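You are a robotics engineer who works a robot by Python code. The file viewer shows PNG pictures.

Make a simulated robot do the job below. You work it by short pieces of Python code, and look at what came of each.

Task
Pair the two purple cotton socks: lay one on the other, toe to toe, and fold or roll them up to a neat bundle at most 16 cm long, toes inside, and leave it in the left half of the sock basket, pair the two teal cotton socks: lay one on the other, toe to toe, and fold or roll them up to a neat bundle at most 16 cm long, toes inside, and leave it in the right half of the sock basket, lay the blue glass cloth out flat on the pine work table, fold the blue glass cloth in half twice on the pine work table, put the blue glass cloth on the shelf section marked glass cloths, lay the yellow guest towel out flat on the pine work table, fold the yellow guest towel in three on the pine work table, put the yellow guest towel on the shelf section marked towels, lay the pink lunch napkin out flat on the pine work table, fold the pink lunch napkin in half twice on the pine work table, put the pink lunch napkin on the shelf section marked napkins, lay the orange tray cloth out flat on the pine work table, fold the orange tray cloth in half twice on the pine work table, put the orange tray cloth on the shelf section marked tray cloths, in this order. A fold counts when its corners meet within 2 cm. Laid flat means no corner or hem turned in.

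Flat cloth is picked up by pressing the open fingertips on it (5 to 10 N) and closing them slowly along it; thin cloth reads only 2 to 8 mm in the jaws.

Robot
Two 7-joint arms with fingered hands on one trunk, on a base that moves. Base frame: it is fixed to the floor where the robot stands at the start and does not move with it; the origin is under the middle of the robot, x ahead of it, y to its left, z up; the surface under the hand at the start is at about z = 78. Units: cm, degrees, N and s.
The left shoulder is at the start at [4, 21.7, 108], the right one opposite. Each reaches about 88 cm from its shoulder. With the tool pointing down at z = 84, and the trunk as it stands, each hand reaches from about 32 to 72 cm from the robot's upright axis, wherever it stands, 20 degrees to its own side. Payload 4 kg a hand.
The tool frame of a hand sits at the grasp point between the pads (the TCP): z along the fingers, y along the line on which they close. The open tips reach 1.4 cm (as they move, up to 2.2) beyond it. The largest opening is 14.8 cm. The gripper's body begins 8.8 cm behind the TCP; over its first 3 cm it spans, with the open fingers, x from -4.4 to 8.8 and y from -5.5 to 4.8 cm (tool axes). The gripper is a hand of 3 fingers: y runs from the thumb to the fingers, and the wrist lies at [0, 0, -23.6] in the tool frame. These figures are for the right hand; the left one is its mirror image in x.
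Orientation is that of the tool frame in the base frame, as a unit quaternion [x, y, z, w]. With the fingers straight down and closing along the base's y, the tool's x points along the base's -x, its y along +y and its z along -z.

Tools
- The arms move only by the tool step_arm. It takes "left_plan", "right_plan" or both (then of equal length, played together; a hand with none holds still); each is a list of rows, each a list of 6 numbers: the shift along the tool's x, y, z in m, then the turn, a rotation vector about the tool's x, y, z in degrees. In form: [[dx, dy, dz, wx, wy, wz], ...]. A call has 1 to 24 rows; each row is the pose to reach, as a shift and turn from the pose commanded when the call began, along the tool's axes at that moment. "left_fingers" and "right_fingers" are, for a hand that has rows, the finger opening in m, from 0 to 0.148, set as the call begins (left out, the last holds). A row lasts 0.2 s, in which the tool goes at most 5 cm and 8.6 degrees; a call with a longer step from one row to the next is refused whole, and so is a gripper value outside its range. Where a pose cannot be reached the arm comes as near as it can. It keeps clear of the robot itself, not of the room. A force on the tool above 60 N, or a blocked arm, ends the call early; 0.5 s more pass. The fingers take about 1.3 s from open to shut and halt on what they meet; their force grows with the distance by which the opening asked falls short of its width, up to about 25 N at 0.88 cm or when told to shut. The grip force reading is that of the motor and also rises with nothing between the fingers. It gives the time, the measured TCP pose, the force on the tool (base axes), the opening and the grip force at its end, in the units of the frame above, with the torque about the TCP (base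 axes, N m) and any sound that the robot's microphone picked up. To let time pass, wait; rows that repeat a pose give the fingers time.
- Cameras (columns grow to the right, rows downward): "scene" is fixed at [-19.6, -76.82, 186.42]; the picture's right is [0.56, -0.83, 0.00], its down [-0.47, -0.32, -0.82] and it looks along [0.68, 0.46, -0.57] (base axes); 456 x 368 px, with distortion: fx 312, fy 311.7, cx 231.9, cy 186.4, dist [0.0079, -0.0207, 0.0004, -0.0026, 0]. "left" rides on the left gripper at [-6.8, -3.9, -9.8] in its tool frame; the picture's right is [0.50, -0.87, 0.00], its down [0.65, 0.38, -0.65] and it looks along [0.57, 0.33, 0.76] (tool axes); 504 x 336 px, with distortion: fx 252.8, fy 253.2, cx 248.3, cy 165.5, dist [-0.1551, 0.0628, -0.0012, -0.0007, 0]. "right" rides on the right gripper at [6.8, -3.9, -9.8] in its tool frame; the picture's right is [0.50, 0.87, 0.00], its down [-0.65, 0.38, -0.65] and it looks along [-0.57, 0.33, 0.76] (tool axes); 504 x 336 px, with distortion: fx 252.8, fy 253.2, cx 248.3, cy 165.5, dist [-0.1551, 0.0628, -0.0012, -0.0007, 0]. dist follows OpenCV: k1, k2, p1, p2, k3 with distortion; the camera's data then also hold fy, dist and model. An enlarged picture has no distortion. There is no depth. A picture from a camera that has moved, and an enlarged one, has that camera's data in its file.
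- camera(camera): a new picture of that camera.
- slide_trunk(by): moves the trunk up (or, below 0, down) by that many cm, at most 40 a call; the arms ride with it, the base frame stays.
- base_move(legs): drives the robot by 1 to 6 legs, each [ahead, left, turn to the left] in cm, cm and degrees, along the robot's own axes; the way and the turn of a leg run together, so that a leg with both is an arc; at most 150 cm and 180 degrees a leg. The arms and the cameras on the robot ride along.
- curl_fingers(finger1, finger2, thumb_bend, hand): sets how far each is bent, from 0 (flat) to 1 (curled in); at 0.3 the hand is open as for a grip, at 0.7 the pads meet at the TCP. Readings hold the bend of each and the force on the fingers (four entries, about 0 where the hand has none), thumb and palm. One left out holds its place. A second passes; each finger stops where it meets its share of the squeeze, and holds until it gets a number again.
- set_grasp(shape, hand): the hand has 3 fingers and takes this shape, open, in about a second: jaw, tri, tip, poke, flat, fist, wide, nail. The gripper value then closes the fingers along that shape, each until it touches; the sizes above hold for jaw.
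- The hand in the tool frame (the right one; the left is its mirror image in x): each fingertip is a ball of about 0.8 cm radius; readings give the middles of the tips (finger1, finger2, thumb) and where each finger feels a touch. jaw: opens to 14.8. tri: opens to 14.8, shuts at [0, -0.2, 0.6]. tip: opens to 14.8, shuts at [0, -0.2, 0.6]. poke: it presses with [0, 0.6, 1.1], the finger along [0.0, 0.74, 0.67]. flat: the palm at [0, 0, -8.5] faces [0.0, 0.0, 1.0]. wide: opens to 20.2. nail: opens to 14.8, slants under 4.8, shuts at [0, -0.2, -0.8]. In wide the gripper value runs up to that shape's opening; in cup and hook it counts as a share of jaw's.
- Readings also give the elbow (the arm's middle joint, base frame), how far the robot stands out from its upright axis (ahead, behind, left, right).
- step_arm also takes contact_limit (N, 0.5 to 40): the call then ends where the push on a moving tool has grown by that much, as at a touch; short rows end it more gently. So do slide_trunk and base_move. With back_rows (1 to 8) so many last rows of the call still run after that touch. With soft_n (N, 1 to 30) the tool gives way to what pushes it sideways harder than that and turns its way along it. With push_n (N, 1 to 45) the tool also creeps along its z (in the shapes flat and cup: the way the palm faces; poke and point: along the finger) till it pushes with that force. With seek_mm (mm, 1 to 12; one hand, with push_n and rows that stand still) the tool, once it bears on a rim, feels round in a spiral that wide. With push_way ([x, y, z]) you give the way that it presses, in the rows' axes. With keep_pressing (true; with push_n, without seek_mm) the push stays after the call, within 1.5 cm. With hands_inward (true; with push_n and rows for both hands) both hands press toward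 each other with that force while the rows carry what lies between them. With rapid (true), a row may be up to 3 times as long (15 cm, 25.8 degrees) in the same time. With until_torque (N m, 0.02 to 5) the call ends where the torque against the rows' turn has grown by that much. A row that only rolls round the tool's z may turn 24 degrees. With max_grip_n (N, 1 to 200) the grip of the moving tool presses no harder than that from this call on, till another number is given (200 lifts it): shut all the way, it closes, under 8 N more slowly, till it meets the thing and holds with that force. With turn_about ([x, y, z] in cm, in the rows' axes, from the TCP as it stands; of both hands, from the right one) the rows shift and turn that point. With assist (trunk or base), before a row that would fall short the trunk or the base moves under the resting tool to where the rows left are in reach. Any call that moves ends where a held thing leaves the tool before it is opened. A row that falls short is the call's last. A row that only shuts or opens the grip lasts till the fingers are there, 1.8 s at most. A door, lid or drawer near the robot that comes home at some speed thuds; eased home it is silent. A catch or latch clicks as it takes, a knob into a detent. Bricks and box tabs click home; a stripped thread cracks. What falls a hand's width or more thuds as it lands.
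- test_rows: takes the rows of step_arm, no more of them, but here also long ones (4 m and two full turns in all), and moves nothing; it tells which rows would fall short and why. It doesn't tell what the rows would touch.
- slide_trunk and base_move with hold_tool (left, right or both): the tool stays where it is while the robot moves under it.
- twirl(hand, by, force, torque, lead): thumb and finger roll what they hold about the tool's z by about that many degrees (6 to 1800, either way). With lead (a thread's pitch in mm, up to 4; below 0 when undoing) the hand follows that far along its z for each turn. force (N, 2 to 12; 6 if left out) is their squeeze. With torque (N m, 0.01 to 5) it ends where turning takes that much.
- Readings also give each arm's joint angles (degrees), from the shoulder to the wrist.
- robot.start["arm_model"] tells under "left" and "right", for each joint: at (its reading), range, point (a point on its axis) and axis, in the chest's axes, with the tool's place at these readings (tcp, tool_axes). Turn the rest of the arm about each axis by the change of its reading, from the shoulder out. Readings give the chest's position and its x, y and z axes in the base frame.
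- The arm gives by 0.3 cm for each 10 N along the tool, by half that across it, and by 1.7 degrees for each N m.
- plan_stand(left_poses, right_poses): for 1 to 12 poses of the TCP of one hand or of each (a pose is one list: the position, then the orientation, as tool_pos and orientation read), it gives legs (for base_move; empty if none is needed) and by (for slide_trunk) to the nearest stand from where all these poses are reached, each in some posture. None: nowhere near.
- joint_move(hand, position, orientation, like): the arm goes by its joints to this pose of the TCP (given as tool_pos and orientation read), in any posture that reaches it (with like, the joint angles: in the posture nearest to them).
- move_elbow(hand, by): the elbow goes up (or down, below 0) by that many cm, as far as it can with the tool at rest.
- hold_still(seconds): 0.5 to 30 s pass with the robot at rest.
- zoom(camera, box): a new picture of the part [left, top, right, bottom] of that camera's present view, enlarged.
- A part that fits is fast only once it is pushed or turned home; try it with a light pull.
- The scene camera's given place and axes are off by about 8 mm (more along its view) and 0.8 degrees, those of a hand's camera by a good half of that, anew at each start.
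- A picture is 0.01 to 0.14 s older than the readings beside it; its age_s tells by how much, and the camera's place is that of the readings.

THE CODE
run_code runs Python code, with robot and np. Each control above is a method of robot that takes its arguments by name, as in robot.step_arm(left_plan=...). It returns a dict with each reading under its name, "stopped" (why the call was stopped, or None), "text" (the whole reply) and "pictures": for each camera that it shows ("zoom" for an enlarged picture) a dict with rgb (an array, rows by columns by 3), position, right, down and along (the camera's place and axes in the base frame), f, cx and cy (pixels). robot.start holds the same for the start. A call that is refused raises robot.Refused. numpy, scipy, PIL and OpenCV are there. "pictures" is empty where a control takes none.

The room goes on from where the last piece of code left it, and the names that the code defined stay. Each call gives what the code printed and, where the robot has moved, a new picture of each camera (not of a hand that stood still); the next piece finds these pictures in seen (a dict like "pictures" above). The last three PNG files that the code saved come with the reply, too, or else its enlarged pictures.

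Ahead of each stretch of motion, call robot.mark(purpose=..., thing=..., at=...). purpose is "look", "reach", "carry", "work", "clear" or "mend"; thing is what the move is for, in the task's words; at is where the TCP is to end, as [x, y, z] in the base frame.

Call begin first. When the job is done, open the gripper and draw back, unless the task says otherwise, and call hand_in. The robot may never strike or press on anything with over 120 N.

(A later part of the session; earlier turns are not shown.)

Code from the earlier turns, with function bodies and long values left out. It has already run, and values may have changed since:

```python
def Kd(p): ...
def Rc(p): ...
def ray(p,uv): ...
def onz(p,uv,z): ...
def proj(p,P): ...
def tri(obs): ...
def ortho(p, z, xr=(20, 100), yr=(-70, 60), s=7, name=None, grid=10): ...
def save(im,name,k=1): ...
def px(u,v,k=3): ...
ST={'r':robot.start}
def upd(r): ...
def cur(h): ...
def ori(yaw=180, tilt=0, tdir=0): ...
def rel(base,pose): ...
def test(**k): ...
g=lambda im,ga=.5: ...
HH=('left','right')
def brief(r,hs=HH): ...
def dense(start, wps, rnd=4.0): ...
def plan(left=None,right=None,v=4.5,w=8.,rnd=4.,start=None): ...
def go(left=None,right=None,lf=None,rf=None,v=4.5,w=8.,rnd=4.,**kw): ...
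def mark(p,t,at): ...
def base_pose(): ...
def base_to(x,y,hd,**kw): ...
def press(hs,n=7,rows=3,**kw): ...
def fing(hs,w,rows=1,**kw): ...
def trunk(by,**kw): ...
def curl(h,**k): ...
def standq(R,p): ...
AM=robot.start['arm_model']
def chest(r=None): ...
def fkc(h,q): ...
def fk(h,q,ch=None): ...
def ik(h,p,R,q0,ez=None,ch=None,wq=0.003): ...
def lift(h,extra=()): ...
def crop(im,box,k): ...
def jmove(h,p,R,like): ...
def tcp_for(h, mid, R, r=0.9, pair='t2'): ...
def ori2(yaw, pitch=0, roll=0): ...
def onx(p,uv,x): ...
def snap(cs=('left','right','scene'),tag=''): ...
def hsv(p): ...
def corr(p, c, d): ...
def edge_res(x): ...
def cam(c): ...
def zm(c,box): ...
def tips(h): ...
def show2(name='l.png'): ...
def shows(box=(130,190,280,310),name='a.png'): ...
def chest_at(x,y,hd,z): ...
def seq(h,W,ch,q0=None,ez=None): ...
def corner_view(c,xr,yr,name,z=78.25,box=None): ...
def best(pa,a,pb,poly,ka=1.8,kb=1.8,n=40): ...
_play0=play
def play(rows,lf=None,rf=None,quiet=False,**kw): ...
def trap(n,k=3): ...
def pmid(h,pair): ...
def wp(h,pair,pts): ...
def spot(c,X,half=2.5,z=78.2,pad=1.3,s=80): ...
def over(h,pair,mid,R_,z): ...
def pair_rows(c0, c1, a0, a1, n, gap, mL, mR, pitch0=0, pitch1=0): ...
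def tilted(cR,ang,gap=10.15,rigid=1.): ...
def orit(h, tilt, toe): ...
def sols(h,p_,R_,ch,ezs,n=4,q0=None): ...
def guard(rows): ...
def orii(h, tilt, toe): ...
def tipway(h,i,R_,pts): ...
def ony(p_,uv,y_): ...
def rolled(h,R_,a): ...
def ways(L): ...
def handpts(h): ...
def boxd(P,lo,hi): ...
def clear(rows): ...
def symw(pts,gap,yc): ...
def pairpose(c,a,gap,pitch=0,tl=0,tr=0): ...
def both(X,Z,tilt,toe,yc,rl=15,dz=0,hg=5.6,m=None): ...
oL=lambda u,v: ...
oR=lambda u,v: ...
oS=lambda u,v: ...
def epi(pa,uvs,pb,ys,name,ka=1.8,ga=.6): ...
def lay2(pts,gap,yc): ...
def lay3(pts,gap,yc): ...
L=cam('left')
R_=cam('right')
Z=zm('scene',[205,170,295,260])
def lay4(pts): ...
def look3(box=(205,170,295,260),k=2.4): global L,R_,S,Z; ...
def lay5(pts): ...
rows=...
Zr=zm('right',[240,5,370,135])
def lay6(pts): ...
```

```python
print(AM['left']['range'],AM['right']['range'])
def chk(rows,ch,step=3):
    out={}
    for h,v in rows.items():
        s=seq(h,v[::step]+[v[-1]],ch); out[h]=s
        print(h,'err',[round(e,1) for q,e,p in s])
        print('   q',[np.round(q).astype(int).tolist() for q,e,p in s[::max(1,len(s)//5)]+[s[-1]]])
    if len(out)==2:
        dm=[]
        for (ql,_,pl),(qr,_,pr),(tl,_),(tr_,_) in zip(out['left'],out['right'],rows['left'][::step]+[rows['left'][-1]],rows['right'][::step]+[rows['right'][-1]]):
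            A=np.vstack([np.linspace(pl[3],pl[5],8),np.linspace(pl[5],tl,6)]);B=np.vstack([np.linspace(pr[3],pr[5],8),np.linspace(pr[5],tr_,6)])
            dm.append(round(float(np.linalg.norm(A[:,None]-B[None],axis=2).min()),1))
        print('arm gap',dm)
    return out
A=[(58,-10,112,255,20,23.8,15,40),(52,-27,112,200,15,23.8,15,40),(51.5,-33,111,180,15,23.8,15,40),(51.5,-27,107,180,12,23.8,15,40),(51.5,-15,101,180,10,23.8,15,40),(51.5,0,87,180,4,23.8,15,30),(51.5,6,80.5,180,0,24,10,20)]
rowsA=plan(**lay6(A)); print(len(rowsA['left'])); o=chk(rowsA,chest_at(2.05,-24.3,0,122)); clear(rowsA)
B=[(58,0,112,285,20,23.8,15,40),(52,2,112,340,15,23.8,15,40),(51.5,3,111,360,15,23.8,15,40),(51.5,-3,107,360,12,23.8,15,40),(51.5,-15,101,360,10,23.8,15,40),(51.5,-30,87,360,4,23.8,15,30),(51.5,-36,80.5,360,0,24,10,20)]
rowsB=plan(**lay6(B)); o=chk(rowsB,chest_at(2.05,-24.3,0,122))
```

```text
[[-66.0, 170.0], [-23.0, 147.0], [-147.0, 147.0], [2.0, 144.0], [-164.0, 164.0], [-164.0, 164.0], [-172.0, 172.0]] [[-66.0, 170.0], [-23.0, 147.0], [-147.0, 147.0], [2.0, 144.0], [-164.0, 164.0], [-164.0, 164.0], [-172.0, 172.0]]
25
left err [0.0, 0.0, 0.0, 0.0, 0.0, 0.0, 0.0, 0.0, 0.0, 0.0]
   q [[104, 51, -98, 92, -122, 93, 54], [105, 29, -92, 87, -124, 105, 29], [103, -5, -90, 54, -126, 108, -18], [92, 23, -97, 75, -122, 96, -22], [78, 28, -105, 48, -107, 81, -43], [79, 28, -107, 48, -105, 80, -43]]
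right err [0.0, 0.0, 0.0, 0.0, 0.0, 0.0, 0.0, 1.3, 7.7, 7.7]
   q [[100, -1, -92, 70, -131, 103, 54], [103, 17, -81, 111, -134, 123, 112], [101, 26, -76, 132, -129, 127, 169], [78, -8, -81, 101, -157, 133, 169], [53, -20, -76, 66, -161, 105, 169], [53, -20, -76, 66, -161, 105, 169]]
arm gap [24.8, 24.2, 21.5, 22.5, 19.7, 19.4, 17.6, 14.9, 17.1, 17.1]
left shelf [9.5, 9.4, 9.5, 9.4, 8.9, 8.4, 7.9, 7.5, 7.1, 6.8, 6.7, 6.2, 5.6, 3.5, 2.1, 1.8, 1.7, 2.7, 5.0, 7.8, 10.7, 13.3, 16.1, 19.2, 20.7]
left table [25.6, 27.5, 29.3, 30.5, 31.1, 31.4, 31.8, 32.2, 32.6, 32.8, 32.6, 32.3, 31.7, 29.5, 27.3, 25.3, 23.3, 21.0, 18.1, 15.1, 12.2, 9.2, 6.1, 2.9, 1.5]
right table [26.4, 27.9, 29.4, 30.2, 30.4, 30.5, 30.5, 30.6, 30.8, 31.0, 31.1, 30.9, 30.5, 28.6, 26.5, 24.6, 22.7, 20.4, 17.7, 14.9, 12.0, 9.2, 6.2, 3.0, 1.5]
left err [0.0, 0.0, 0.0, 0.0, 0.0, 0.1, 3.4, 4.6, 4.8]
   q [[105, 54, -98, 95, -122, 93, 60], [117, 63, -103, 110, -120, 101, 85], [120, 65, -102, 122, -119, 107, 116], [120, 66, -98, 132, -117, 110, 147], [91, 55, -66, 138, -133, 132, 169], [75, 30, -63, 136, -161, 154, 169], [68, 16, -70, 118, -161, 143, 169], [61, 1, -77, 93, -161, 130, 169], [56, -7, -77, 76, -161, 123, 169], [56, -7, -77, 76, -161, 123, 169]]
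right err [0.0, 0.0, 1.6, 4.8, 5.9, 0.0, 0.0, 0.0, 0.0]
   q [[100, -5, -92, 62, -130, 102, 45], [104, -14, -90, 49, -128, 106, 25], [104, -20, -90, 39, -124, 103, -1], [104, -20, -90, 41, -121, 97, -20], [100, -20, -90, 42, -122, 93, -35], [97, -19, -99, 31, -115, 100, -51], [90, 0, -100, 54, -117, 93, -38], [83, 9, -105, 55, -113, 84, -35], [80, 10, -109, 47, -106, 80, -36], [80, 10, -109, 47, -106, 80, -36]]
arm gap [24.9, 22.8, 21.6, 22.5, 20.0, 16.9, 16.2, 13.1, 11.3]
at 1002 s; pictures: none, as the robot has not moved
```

```python
for by,cz,dr in [(-24.3,122,70),(-8,122,55),(-8,112,55),(0,118,50)]:
    print('base',by,cz,dr)
    y0=by-9 if by<-20 else by-16
    A=[(58,by+14,112,255,20,23.8,15,dr),(51,y0+6,112,200,15,23.8,15,dr),(51,y0,111,180,15,23.8,15,dr),(51,y0+6,107,180,12,23.8,15,dr),(51,y0+18,101,180,10,23.8,15,dr),(51,y0+33,87,180,4,23.8,15,dr),(51,y0+39,80.5,180,0,24,10,dr)]
    W=lay6(A); o=chk(W,chest_at(2.05,by,0,cz),step=1)
```

```text
base -24.3 122 70
left err [0.0, 0.0, 0.0, 0.0, 0.0, 0.0, 0.0, 0.0]
   q [[107, 44, -94, 94, -124, 102, 48], [104, 9, -90, 72, -126, 110, 2], [103, -8, -90, 50, -126, 108, -21], [100, 2, -91, 62, -125, 107, -19], [95, 19, -95, 76, -123, 100, -19], [84, 31, -101, 68, -117, 86, -32], [78, 29, -105, 51, -108, 81, -41], [79, 29, -106, 51, -107, 80, -41], [79, 29, -106, 51, -107, 80, -41]]
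right err [0.0, 0.0, 0.0, 0.0, 0.0, 1.5, 5.9, 5.9]
   q [[104, 10, -86, 94, -134, 115, 50], [102, 25, -75, 130, -128, 128, 120], [102, 28, -76, 134, -127, 126, 142], [99, 18, -82, 128, -129, 121, 149], [94, -1, -90, 111, -132, 113, 155], [71, -20, -91, 77, -147, 108, 142], [61, -20, -90, 70, -148, 95, 141], [61, -20, -90, 70, -148, 95, 141], [61, -20, -90, 70, -148, 95, 141]]
arm gap [24.7, 23.5, 19.3, 19.8, 19.2, 15.7, 17.4, 17.4]
base -8 122 55
left err [0.0, 0.0, 1.0, 0.0, 0.0, 0.0, 0.0, 0.0]
   q [[107, 44, -94, 94, -124, 102, 48], [104, -2, -90, 60, -126, 109, 2], [103, -20, -90, 35, -125, 106, -23], [100, -11, -93, 45, -123, 106, -22], [95, 9, -95, 68, -123, 100, -16], [84, 24, -101, 67, -118, 86, -25], [79, 24, -105, 54, -109, 81, -32], [79, 24, -107, 54, -108, 80, -32], [79, 24, -107, 54, -108, 80, -32]]
right err [0.0, 0.0, 0.0, 0.0, 0.0, 0.0, 1.1, 1.1]
   q [[103, 10, -85, 94, -134, 115, 65], [104, 38, -76, 135, -124, 124, 130], [104, 42, -78, 138, -123, 122, 150], [99, 30, -82, 135, -127, 119, 160], [93, 10, -88, 122, -133, 115, 169], [81, -13, -102, 88, -132, 97, 169], [63, -20, -92, 69, -150, 104, 152], [62, -20, -91, 69, -150, 104, 152], [62, -20, -91, 69, -150, 104, 152]]
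arm gap [24.7, 23.5, 18.3, 18.8, 19.9, 16.1, 14.4, 14.5]
base -8 112 55
left err [0.0, 0.0, 2.6, 0.0, 0.0, 0.0, 0.0, 0.0]
   q [[117, 40, -92, 84, -122, 113, 36], [113, -7, -87, 45, -127, 120, -14], [113, -20, -90, 31, -120, 111, -30], [110, -18, -92, 28, -122, 116, -39], [103, 7, -89, 63, -125, 113, -26], [92, 26, -96, 71, -120, 99, -30], [87, 28, -100, 63, -115, 94, -33], [87, 28, -101, 63, -115, 94, -33], [87, 28, -101, 63, -115, 94, -33]]
right err [0.0, 0.0, 0.0, 0.0, 0.0, 0.0, 0.9, 0.9]
   q [[112, 8, -79, 84, -134, 126, 51], [112, 35, -67, 124, -123, 140, 115], [113, 39, -68, 127, -119, 136, 136], [107, 29, -70, 126, -121, 132, 147], [101, 9, -77, 118, -127, 126, 160], [91, -13, -94, 92, -126, 105, 166], [78, -20, -91, 76, -136, 107, 157], [78, -20, -91, 76, -136, 107, 157], [78, -20, -91, 76, -136, 107, 157]]
arm gap [24.7, 22.3, 17.2, 15.7, 18.7, 15.9, 14.0, 14.0]
base 0 118 50
left err [0.0, 0.0, 1.5, 0.0, 0.0, 0.0, 0.0, 0.0]
   q [[111, 43, -93, 91, -123, 106, 44], [108, -3, -88, 55, -126, 114, -4], [107, -20, -90, 34, -123, 108, -26], [104, -13, -91, 41, -123, 110, -27], [98, 9, -92, 67, -124, 105, -20], [87, 25, -99, 70, -119, 91, -27], [82, 26, -103, 59, -113, 86, -32], [82, 26, -104, 59, -112, 86, -32], [82, 26, -104, 59, -112, 86, -32]]
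right err [0.0, 0.0, 0.0, 0.0, 0.0, 0.0, 1.0, 1.0]
   q [[106, 10, -82, 91, -134, 120, 65], [107, 37, -72, 131, -122, 130, 130], [107, 41, -73, 134, -120, 127, 151], [103, 30, -77, 132, -123, 124, 160], [95, 9, -82, 121, -133, 122, 169], [81, -13, -94, 90, -137, 108, 169], [68, -20, -91, 72, -145, 106, 159], [68, -20, -91, 72, -145, 106, 159], [68, -20, -91, 72, -145, 106, 159]]
arm gap [24.7, 23.1, 17.9, 17.9, 19.5, 16.0, 14.2, 14.2]
at 1002 s; pictures: none, as the robot has not moved
```

```python
A=[(61,-5,111,268,20,23.8,18,50),(55,-13,113,235,19,23.8,18,55),(51.5,-24,113,195,18,23.8,18,60),(51.5,-30,112,180,18,23.8,18,62)]
rows=plan(**lay6(A),v=3.2,w=6.5,rnd=4); print(len(rows['left'])); clear(rows); t=test(**rows)
if 'every row' in t['text']:
    mark('mend','pink lunch napkin',(51.5,-30,112))
    _play0(rows); robot.hold_still(seconds=1.0); look3((180,160,300,280))
```

```text
17
every row is in reach
left fingertips at the last pose, as now bent (base frame): [[66.1, -21.5, 113.1], [62.5, -29.9, 111.6], [63.9, -30.3, 112.2]]
right fingertips at the last pose, as now bent (base frame): [[31.6, -26.1, 109.7], [40.0, -29.5, 112.1], [39.1, -30.7, 112.0]]
L p [63.46, -30.06, 112.58] F [-1.9, -0.5, 0.3] w 7.53 g 0.0 q [108, -1, -96, 64, -119, 102, -16] el [41, -6, 133]
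R p [38.95, -30.25, 112.2] F [1.8, -0.2, 0.0] w 7.5 g 0.0 q [100, 20, -71, 132, -136, 137, 148] el [41, -56, 129]
at 1008 s; pictures: scene, right, left, z.png, l.png, r.png
```

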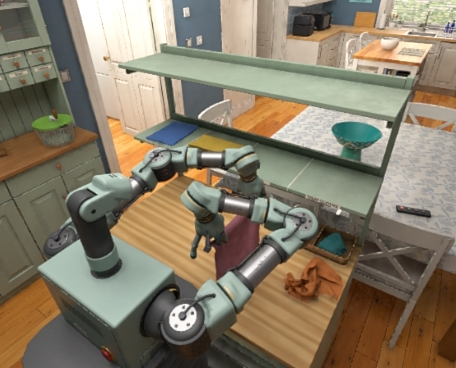

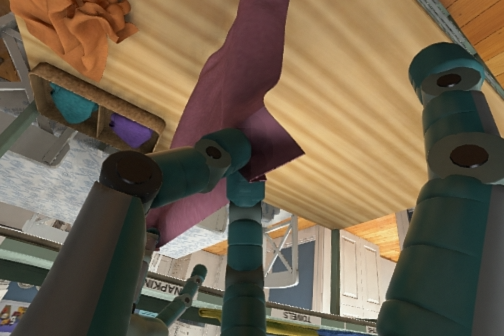

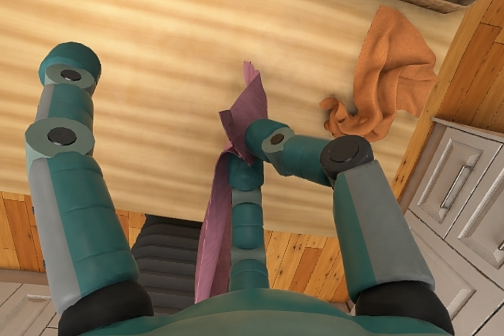

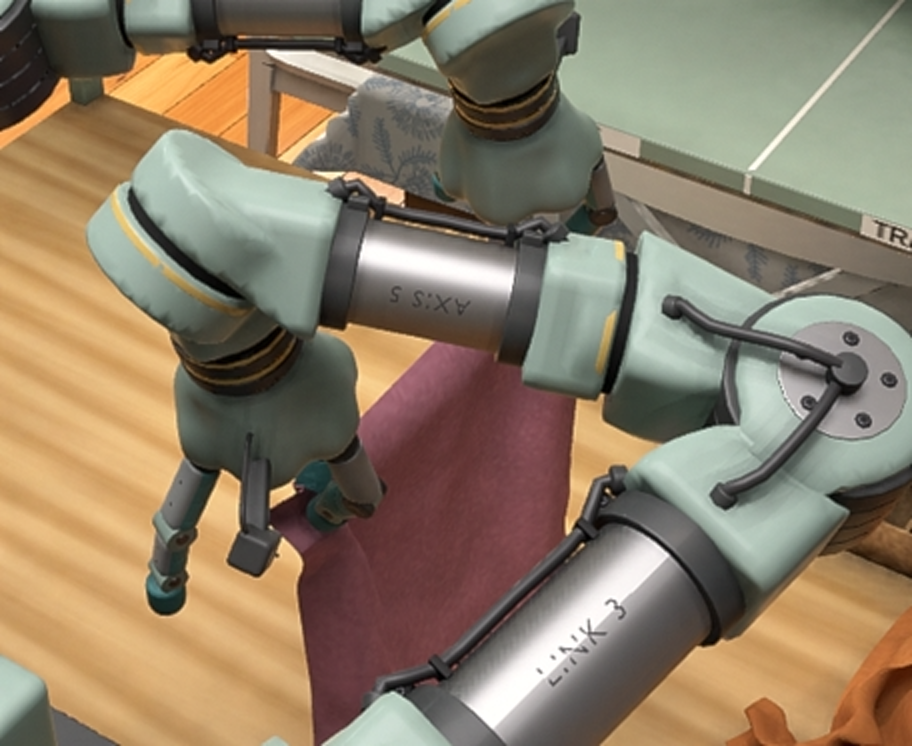

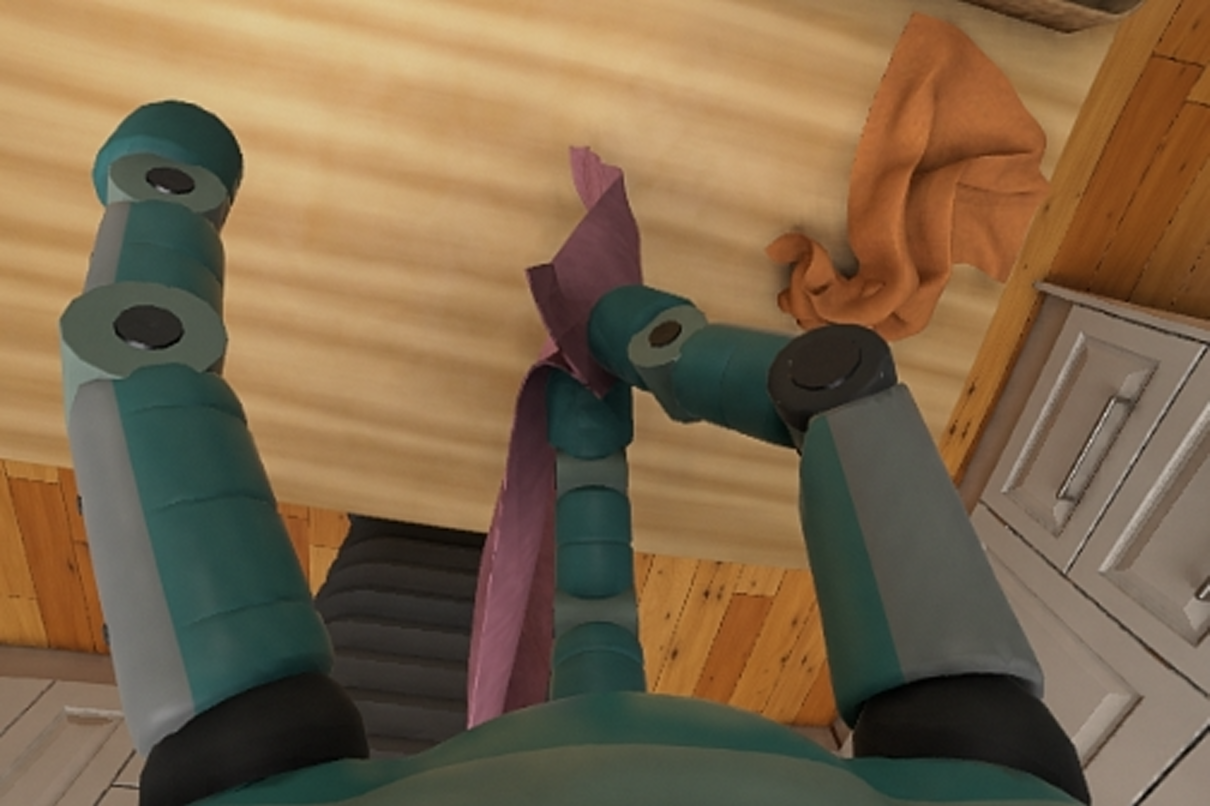

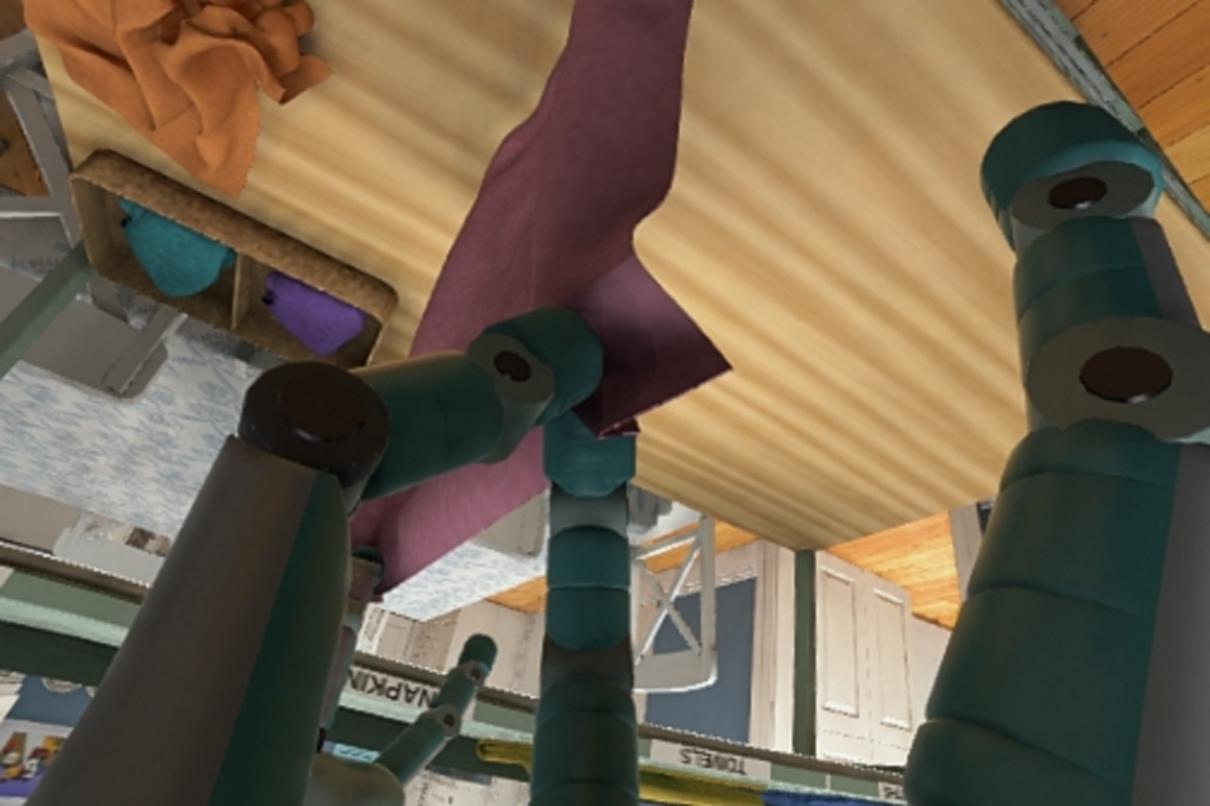

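```python
Lor=L; Ror=R_
A=[(51.5,-27,109.3,180,18,23.6,18,62),(51.5,-21,106,180,18,23.6,18,62)]
rows=plan(**lay6(A),v=2.2,w=6.5,rnd=3); print(len(rows['left'])); clear(rows); t=test(**rows)
if 'every row' in t['text']:
    mark('work','pink lunch napkin',(51.5,-21,106))
    _play0(rows); look3((180,170,300,290))
```

```text
6
left shelf [6.3, 5.3, 4.5, 3.9, 3.4, 3.3]
every row is in reach
left fingertips at the last pose, as now bent (base frame): [[66.2, -12.4, 107.1], [62.6, -20.6, 105.7], [64.0, -21.1, 106.2]]
right fingertips at the last pose, as now bent (base frame): [[31.9, -17.0, 103.8], [40.2, -20.4, 106.2], [39.2, -21.6, 106.2]]
L p [63.66, -20.9, 106.57] F [-1.7, -0.5, -0.3] w 7.53 g 0.0 q [102, 14, -97, 80, -124, 97, -11] el [41, 3, 129]
R p [39.15, -21.12, 106.38] F [1.0, 0.0, -0.7] w 7.5 g 0.0 q [94, 5, -80, 124, -146, 133, 156] el [42, -46, 126]
at 1012 s; pictures: scene, right, left, z.png, l.png, r.png
```

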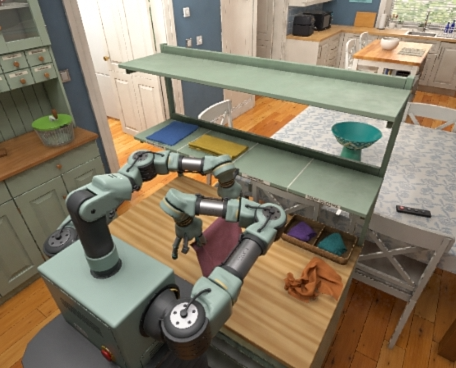

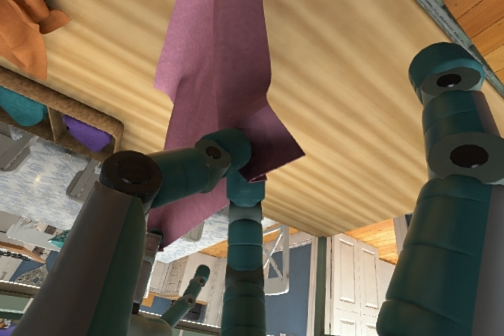

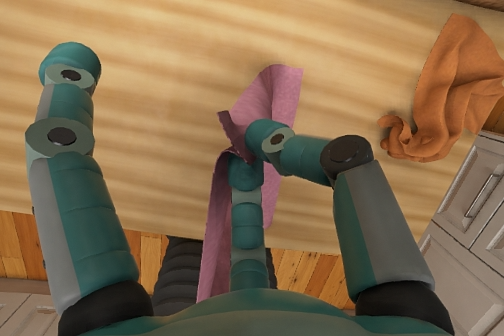

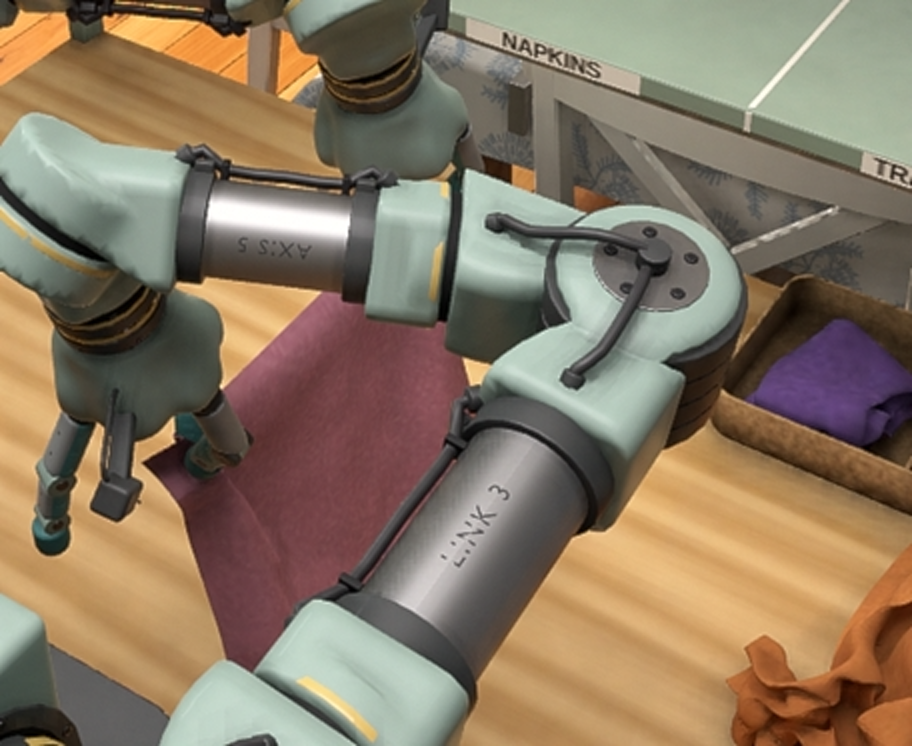

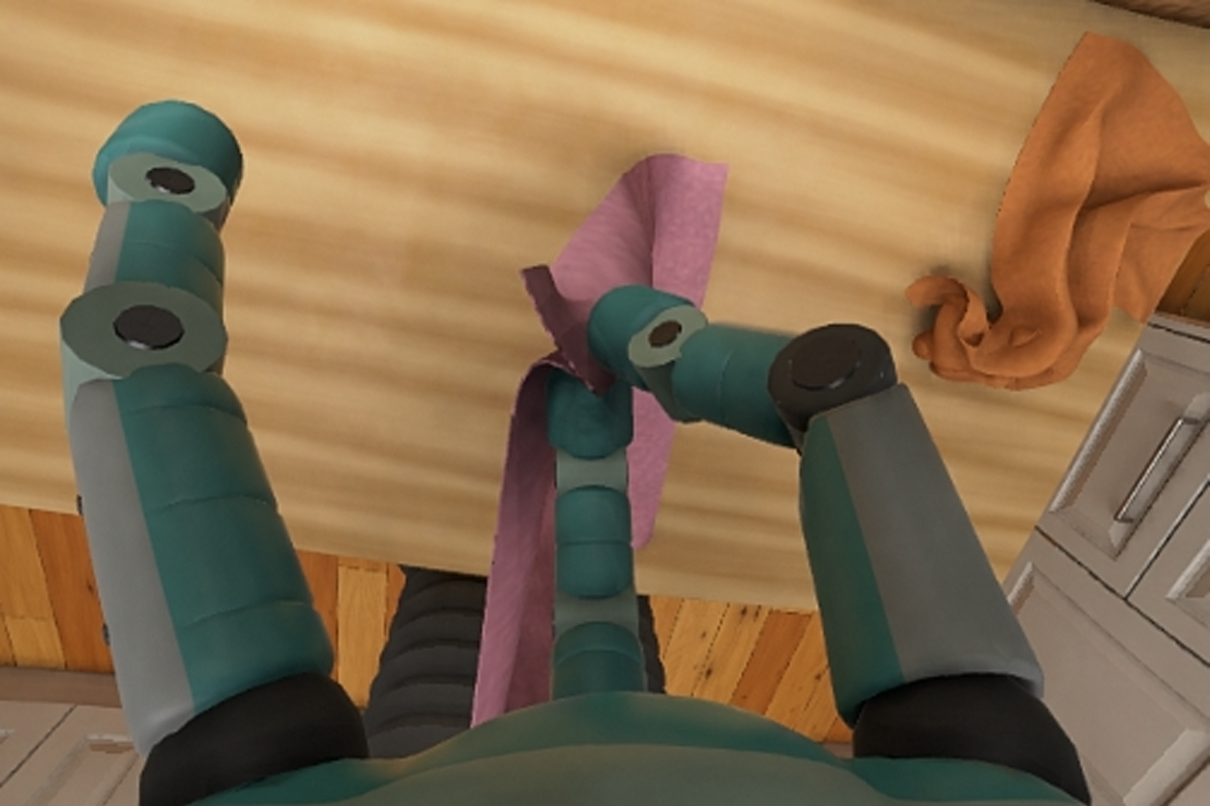

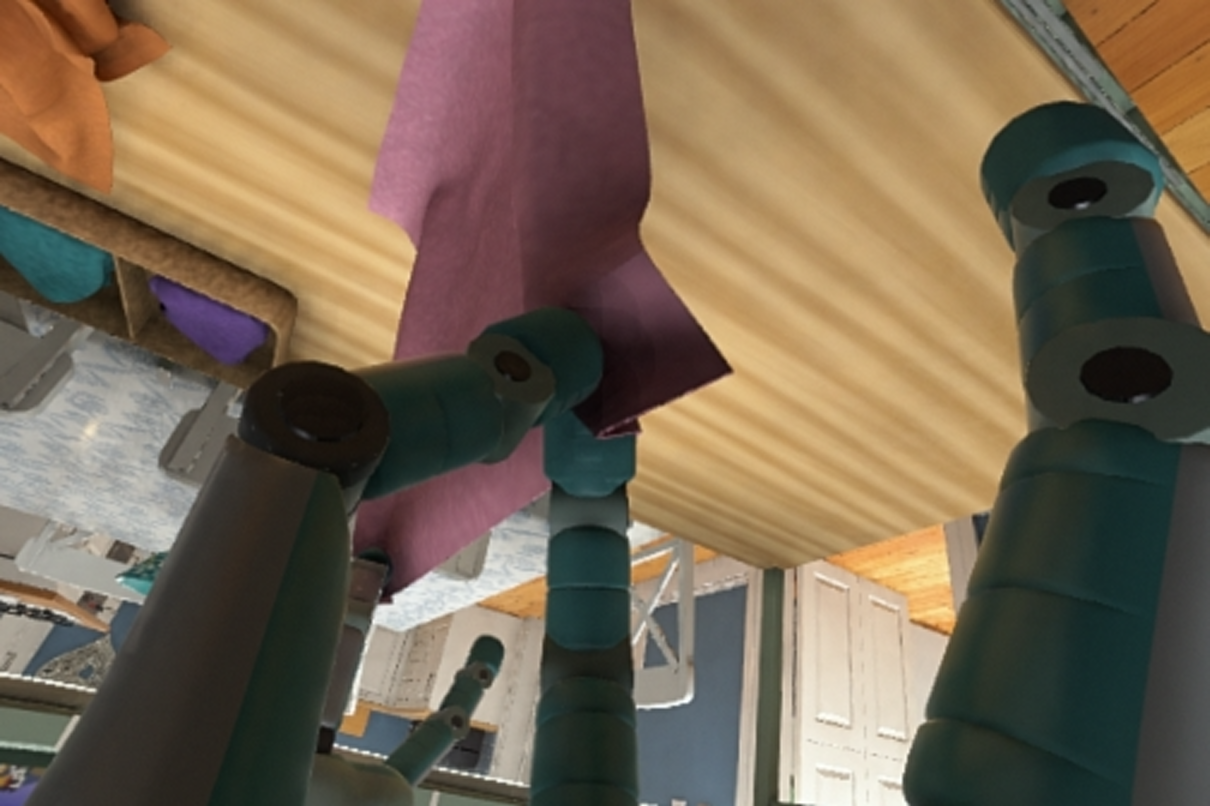

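```python
Lor2=L
mark('work','pink lunch napkin',(51.5,-5,106))
base_to(2.05,-8.3,0)
brief(ST['r'])
look3((160,170,280,290))
a,_=ortho(L,78.3,(30,74),(-30,5),16,grid=5); b,_=ortho(Z,78.3,(30,74),(-30,5),16,grid=5); save(np.hstack([a,b]),'r.png')
```

```text
base [1.76, -8.57, -0.4] None
L p [63.69, -5.34, 106.51] F [-0.3, 0.5, -0.5] w 7.53 g 0.0 q [102, 14, -97, 80, -124, 97, -11] el [42, 19, 130]
R p [39.41, -5.42, 106.44] F [0.9, 0.4, 0.1] w 7.5 g 0.1 q [94, 5, -80, 124, -146, 133, 156] el [43, -31, 125]
at 1015 s; pictures: scene, right, left, z.png, l.png, r.png
```

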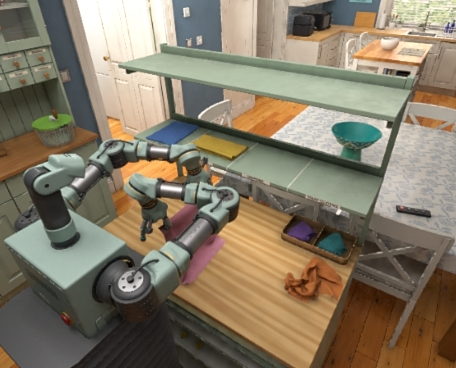

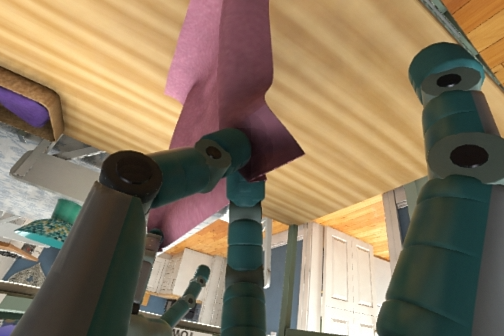

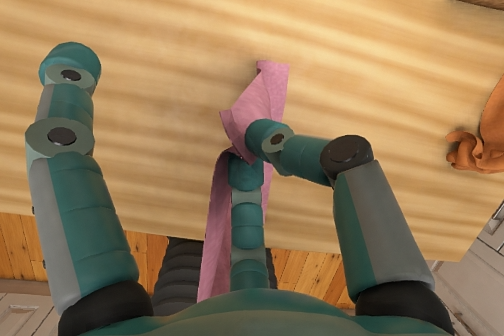

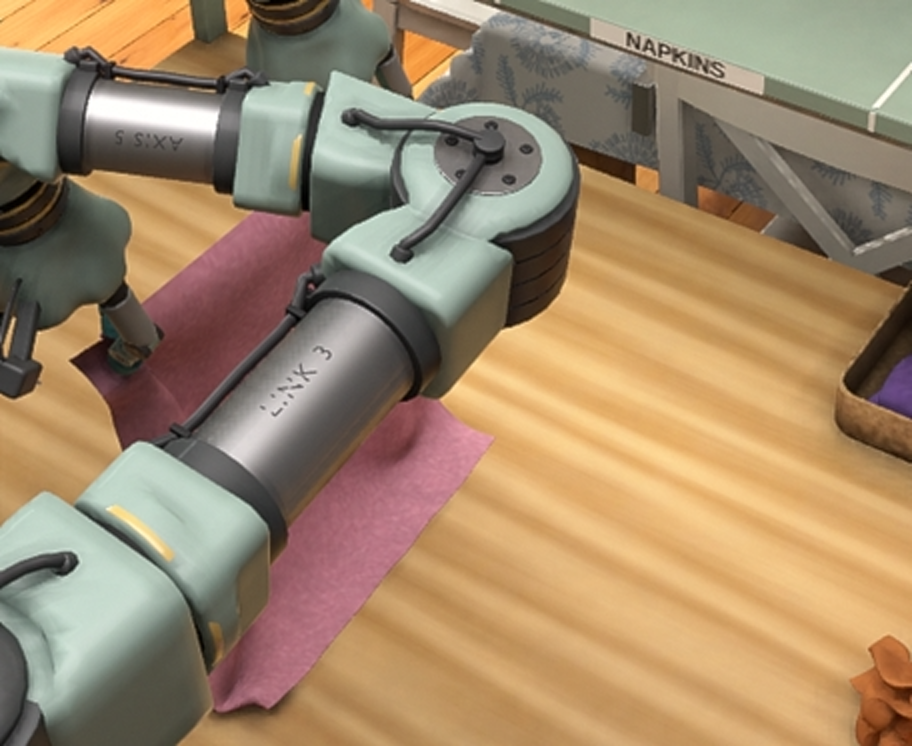

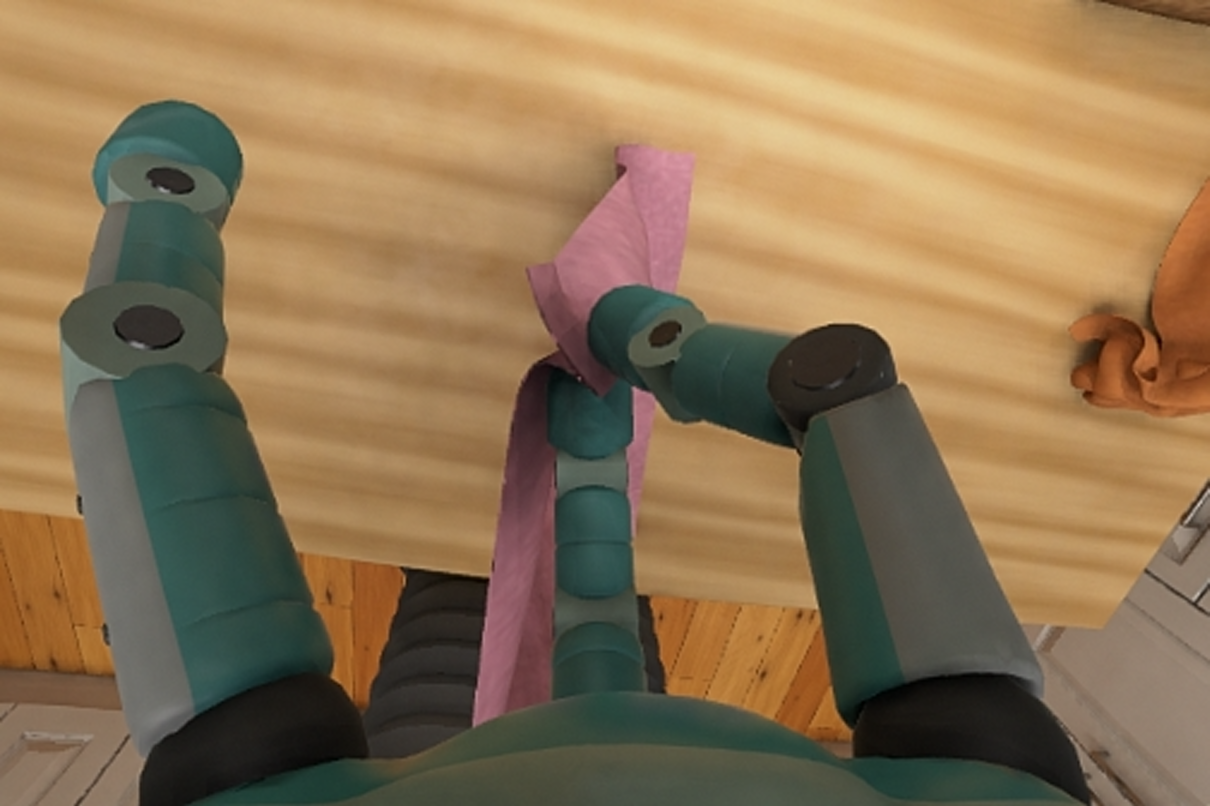

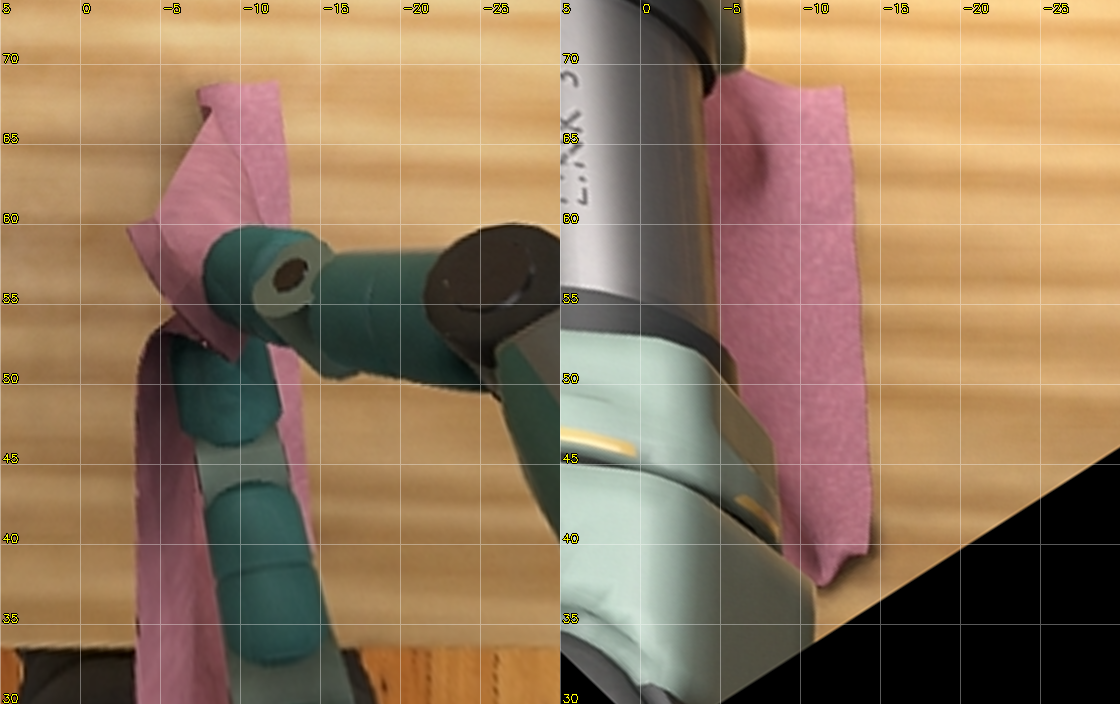

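```python
Zs=zm('scene',[170,255,215,300]); save(Zs['rgb'],'z.png',2)
for h in HH: print(h,(cur(h)[0]+cur(h)[1].apply(pmid(h,'t2'))).round(2))
```

```text
left [ 63.4   -5.42 105.94]
right [ 40.    -5.29 106.16]
at 1015 s; pictures: z.png
```

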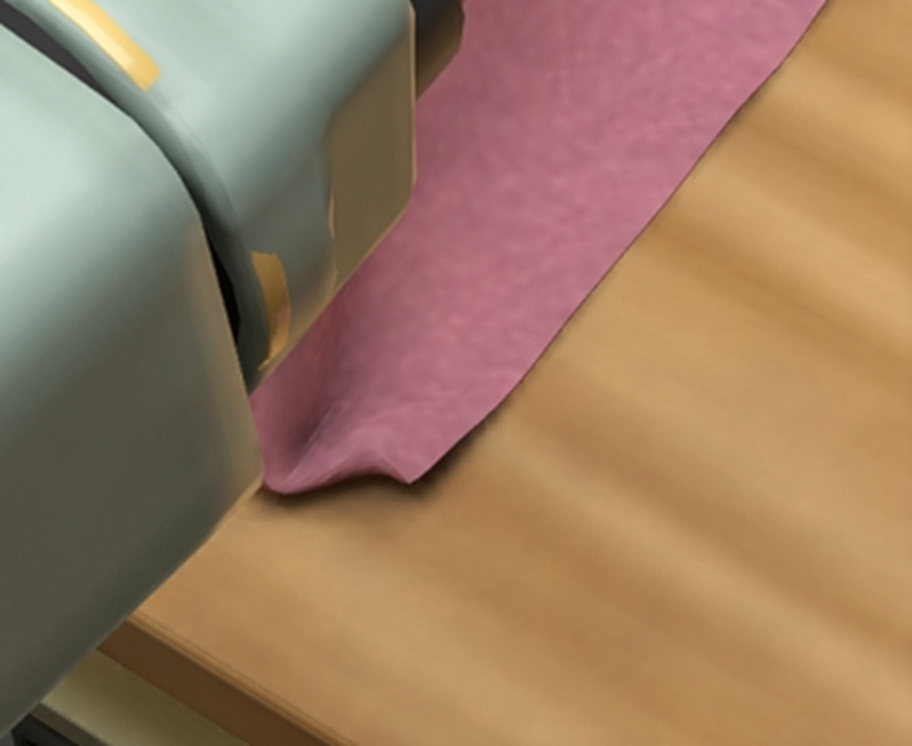

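```python
def mv(h,d,R=None):
    p,R0=cur(h); return (p+np.array(d,float),R or R0)
rows=plan(left=[mv('left',(0.3,2.5,.7))],right=[mv('right',(0.4,3,1.7))],v=1.0)
clear(rows); t=test(**rows)
if 'every row' in t['text']:
    mark('mend','pink lunch napkin',(40,-2.3,108))
    _play0(rows); Zs=zm('scene',[160,240,220,300]); save(Zs['rgb'],'z.png',2)
```

```text
left shelf [3.1, 3.1, 3.1, 3.1, 3.1]
every row is in reach
left fingertips at the last pose, as now bent (base frame): [[66.8, 5.6, 107.8], [63.0, -2.6, 106.4], [64.5, -3.1, 107.0]]
right fingertips at the last pose, as now bent (base frame): [[32.5, 1.7, 105.4], [40.8, -1.8, 107.8], [39.8, -3.0, 107.8]]
L p [64.13, -2.63, 107.34] F [-1.1, 0.6, -0.6] w 7.53 g 0.1 q [103, 17, -97, 81, -123, 97, -13] el [41, 21, 130]
R p [39.7, -2.44, 107.97] F [1.8, -0.5, -0.5] w 7.5 g 0.0 q [96, 1, -79, 118, -145, 133, 154] el [42, -28, 127]
at 1017 s; pictures: scene, right, left, z.png
```

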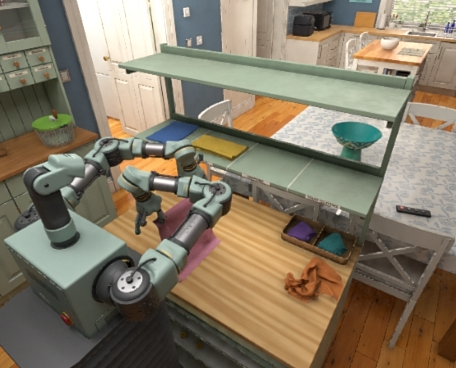

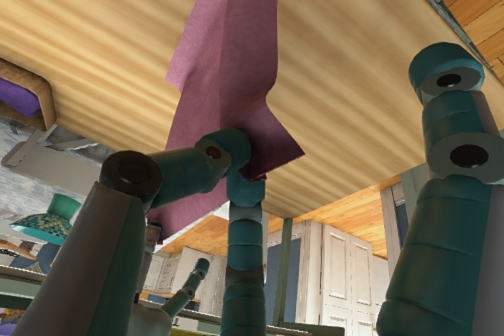

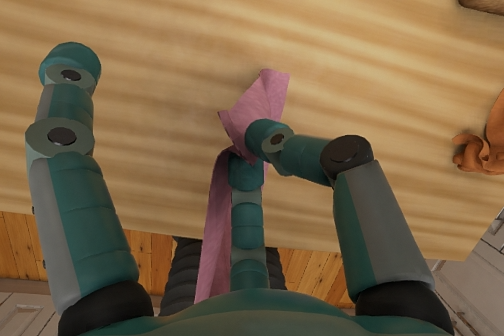

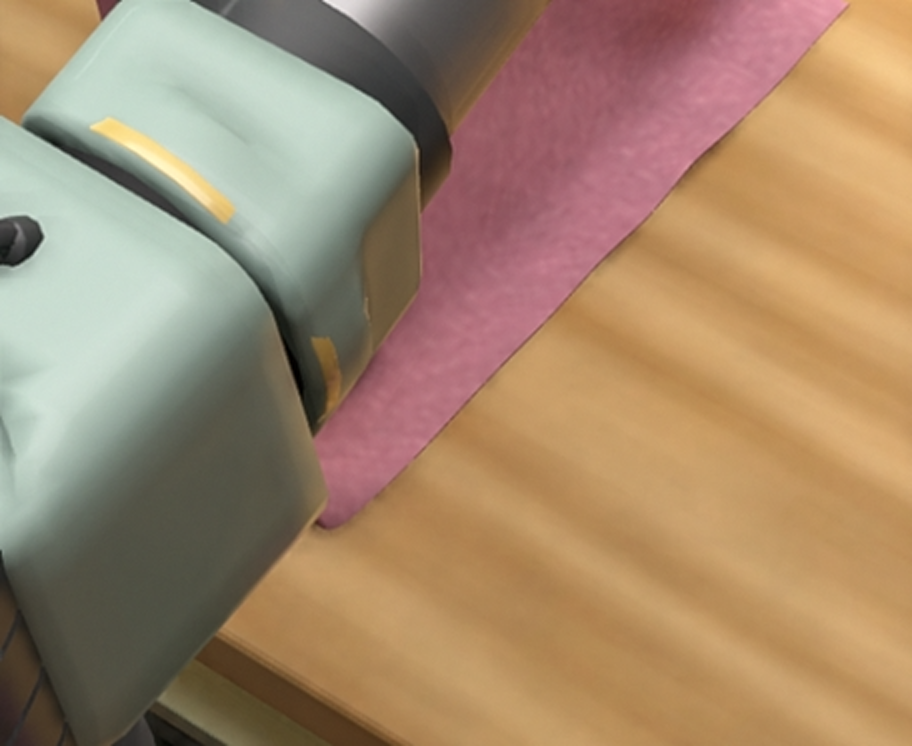

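```python
P=onz(Zs,[px(849,4,2),px(600,265,2),px(420,455,2),px(345,524,2),px(328,529,2),px(316,520,2)],78.3); print(P.round(1),np.linalg.norm(P-P[0],axis=1).round(1))
Zs2=zm('scene',[170,265,200,295]); save(Zs2['rgb'],'z.png',1.6)
```

```text
[[ 67.5 -10.8  78.3]
 [ 51.9 -10.7  78.3]
 [ 41.8 -10.8  78.3]
 [ 38.2 -10.5  78.3]
 [ 37.7 -10.1  78.3]
 [ 37.8  -9.5  78.3]] [ 0.  15.7 25.7 29.3 29.8 29.7]
at 1017 s; pictures: z.png
```

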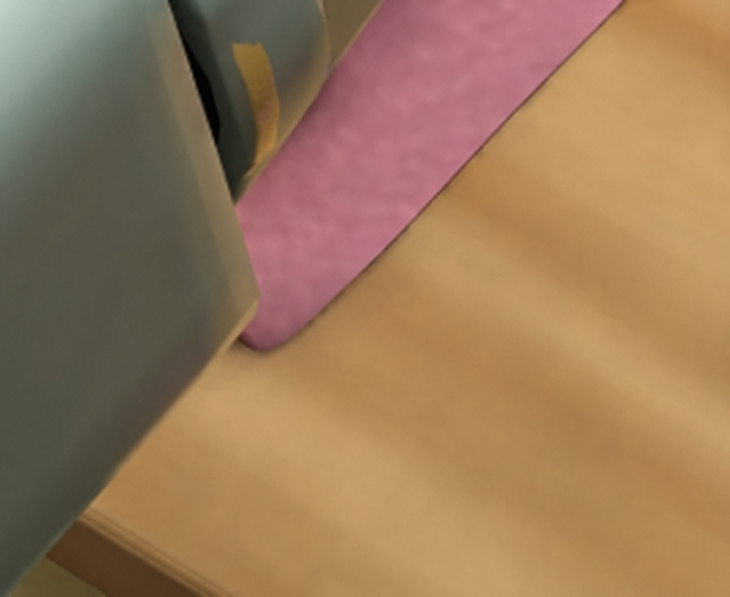

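```python
mark('mend','pink lunch napkin',(31,0,108))
base_to(-7.5,-5,0)
rows=plan(left=[mv('left',(0,3,-2.2))],right=[mv('right',(0,3,-3))],v=1.5)
play(rows)
Zs=zm('scene',[140,220,230,310]); save(Zs['rgb'],'z.png',2); L=cam('left'); R_=cam('right')
```

```text
base [-7.12, -4.94, -0.0] None
L p [54.72, 4.51, 104.95] F [-1.2, -0.1, 0.2] w 7.53 g 0.1 q [101, 22, -98, 85, -124, 95, -12] el [31, 28, 128]
R p [30.49, 4.41, 104.95] F [0.5, 0.0, -0.4] w 7.49 g 0.1 q [93, -3, -82, 114, -148, 131, 156] el [33, -21, 125]
at 1021 s; pictures: scene, right, left, z.png
```

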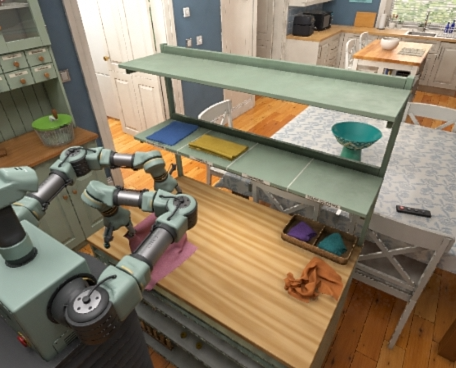

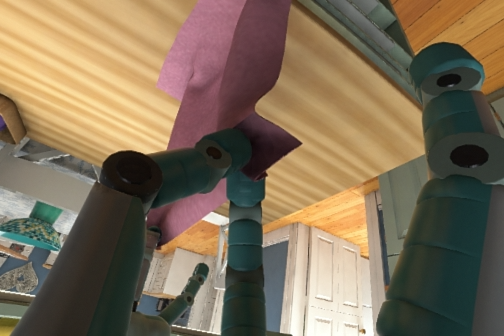

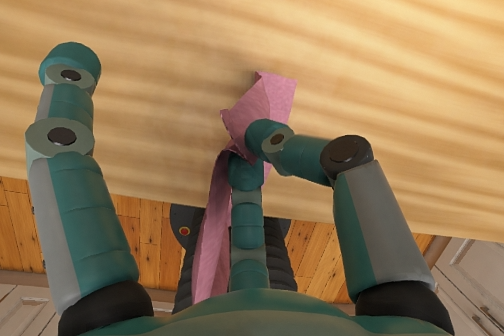

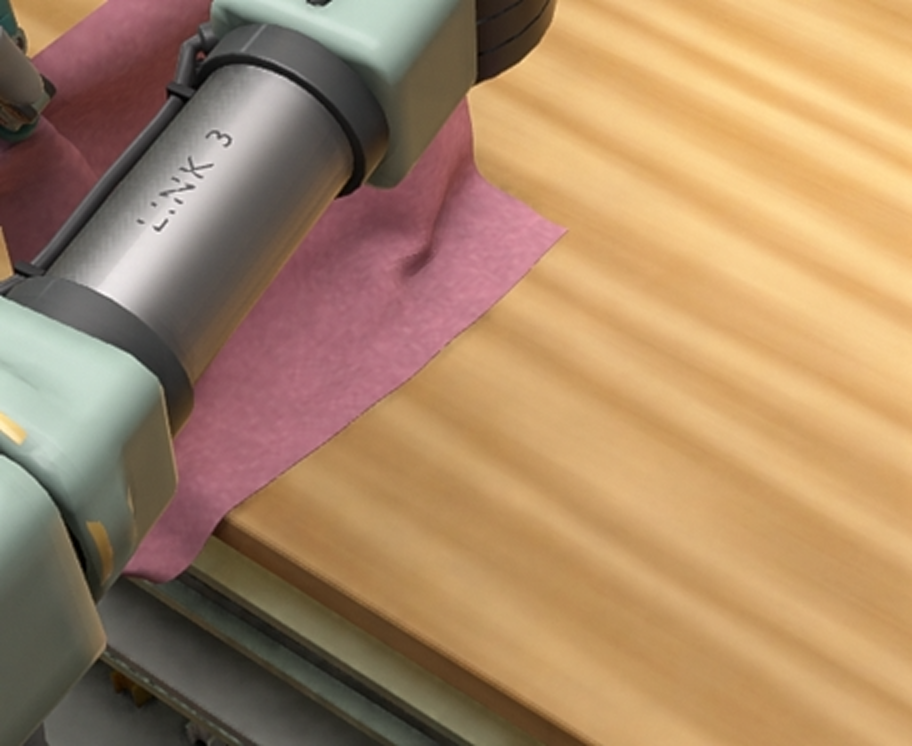

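```python
mark('mend','pink lunch napkin',(40,8,105))
base_to(2.0,-1.5,0); brief(ST['r'])
Zs=zm('scene',[140,210,230,300]); save(Zs['rgb'],'z.png',2); L=cam('left'); R_=cam('right')
save(L['rgb'],'l.png',2.4)
```

```text
base [1.76, -1.55, 0.1] None
L p [63.85, 7.91, 104.97] F [-0.4, 0.0, 0.1] w 7.53 g 0.0 q [101, 22, -98, 85, -124, 95, -13] el [40, 31, 129]
R p [39.5, 7.81, 104.92] F [0.5, 0.3, 0.3] w 7.49 g 0.0 q [93, -4, -82, 114, -148, 131, 156] el [42, -18, 125]
at 1025 s; pictures: scene, right, left, z.png, l.png
```

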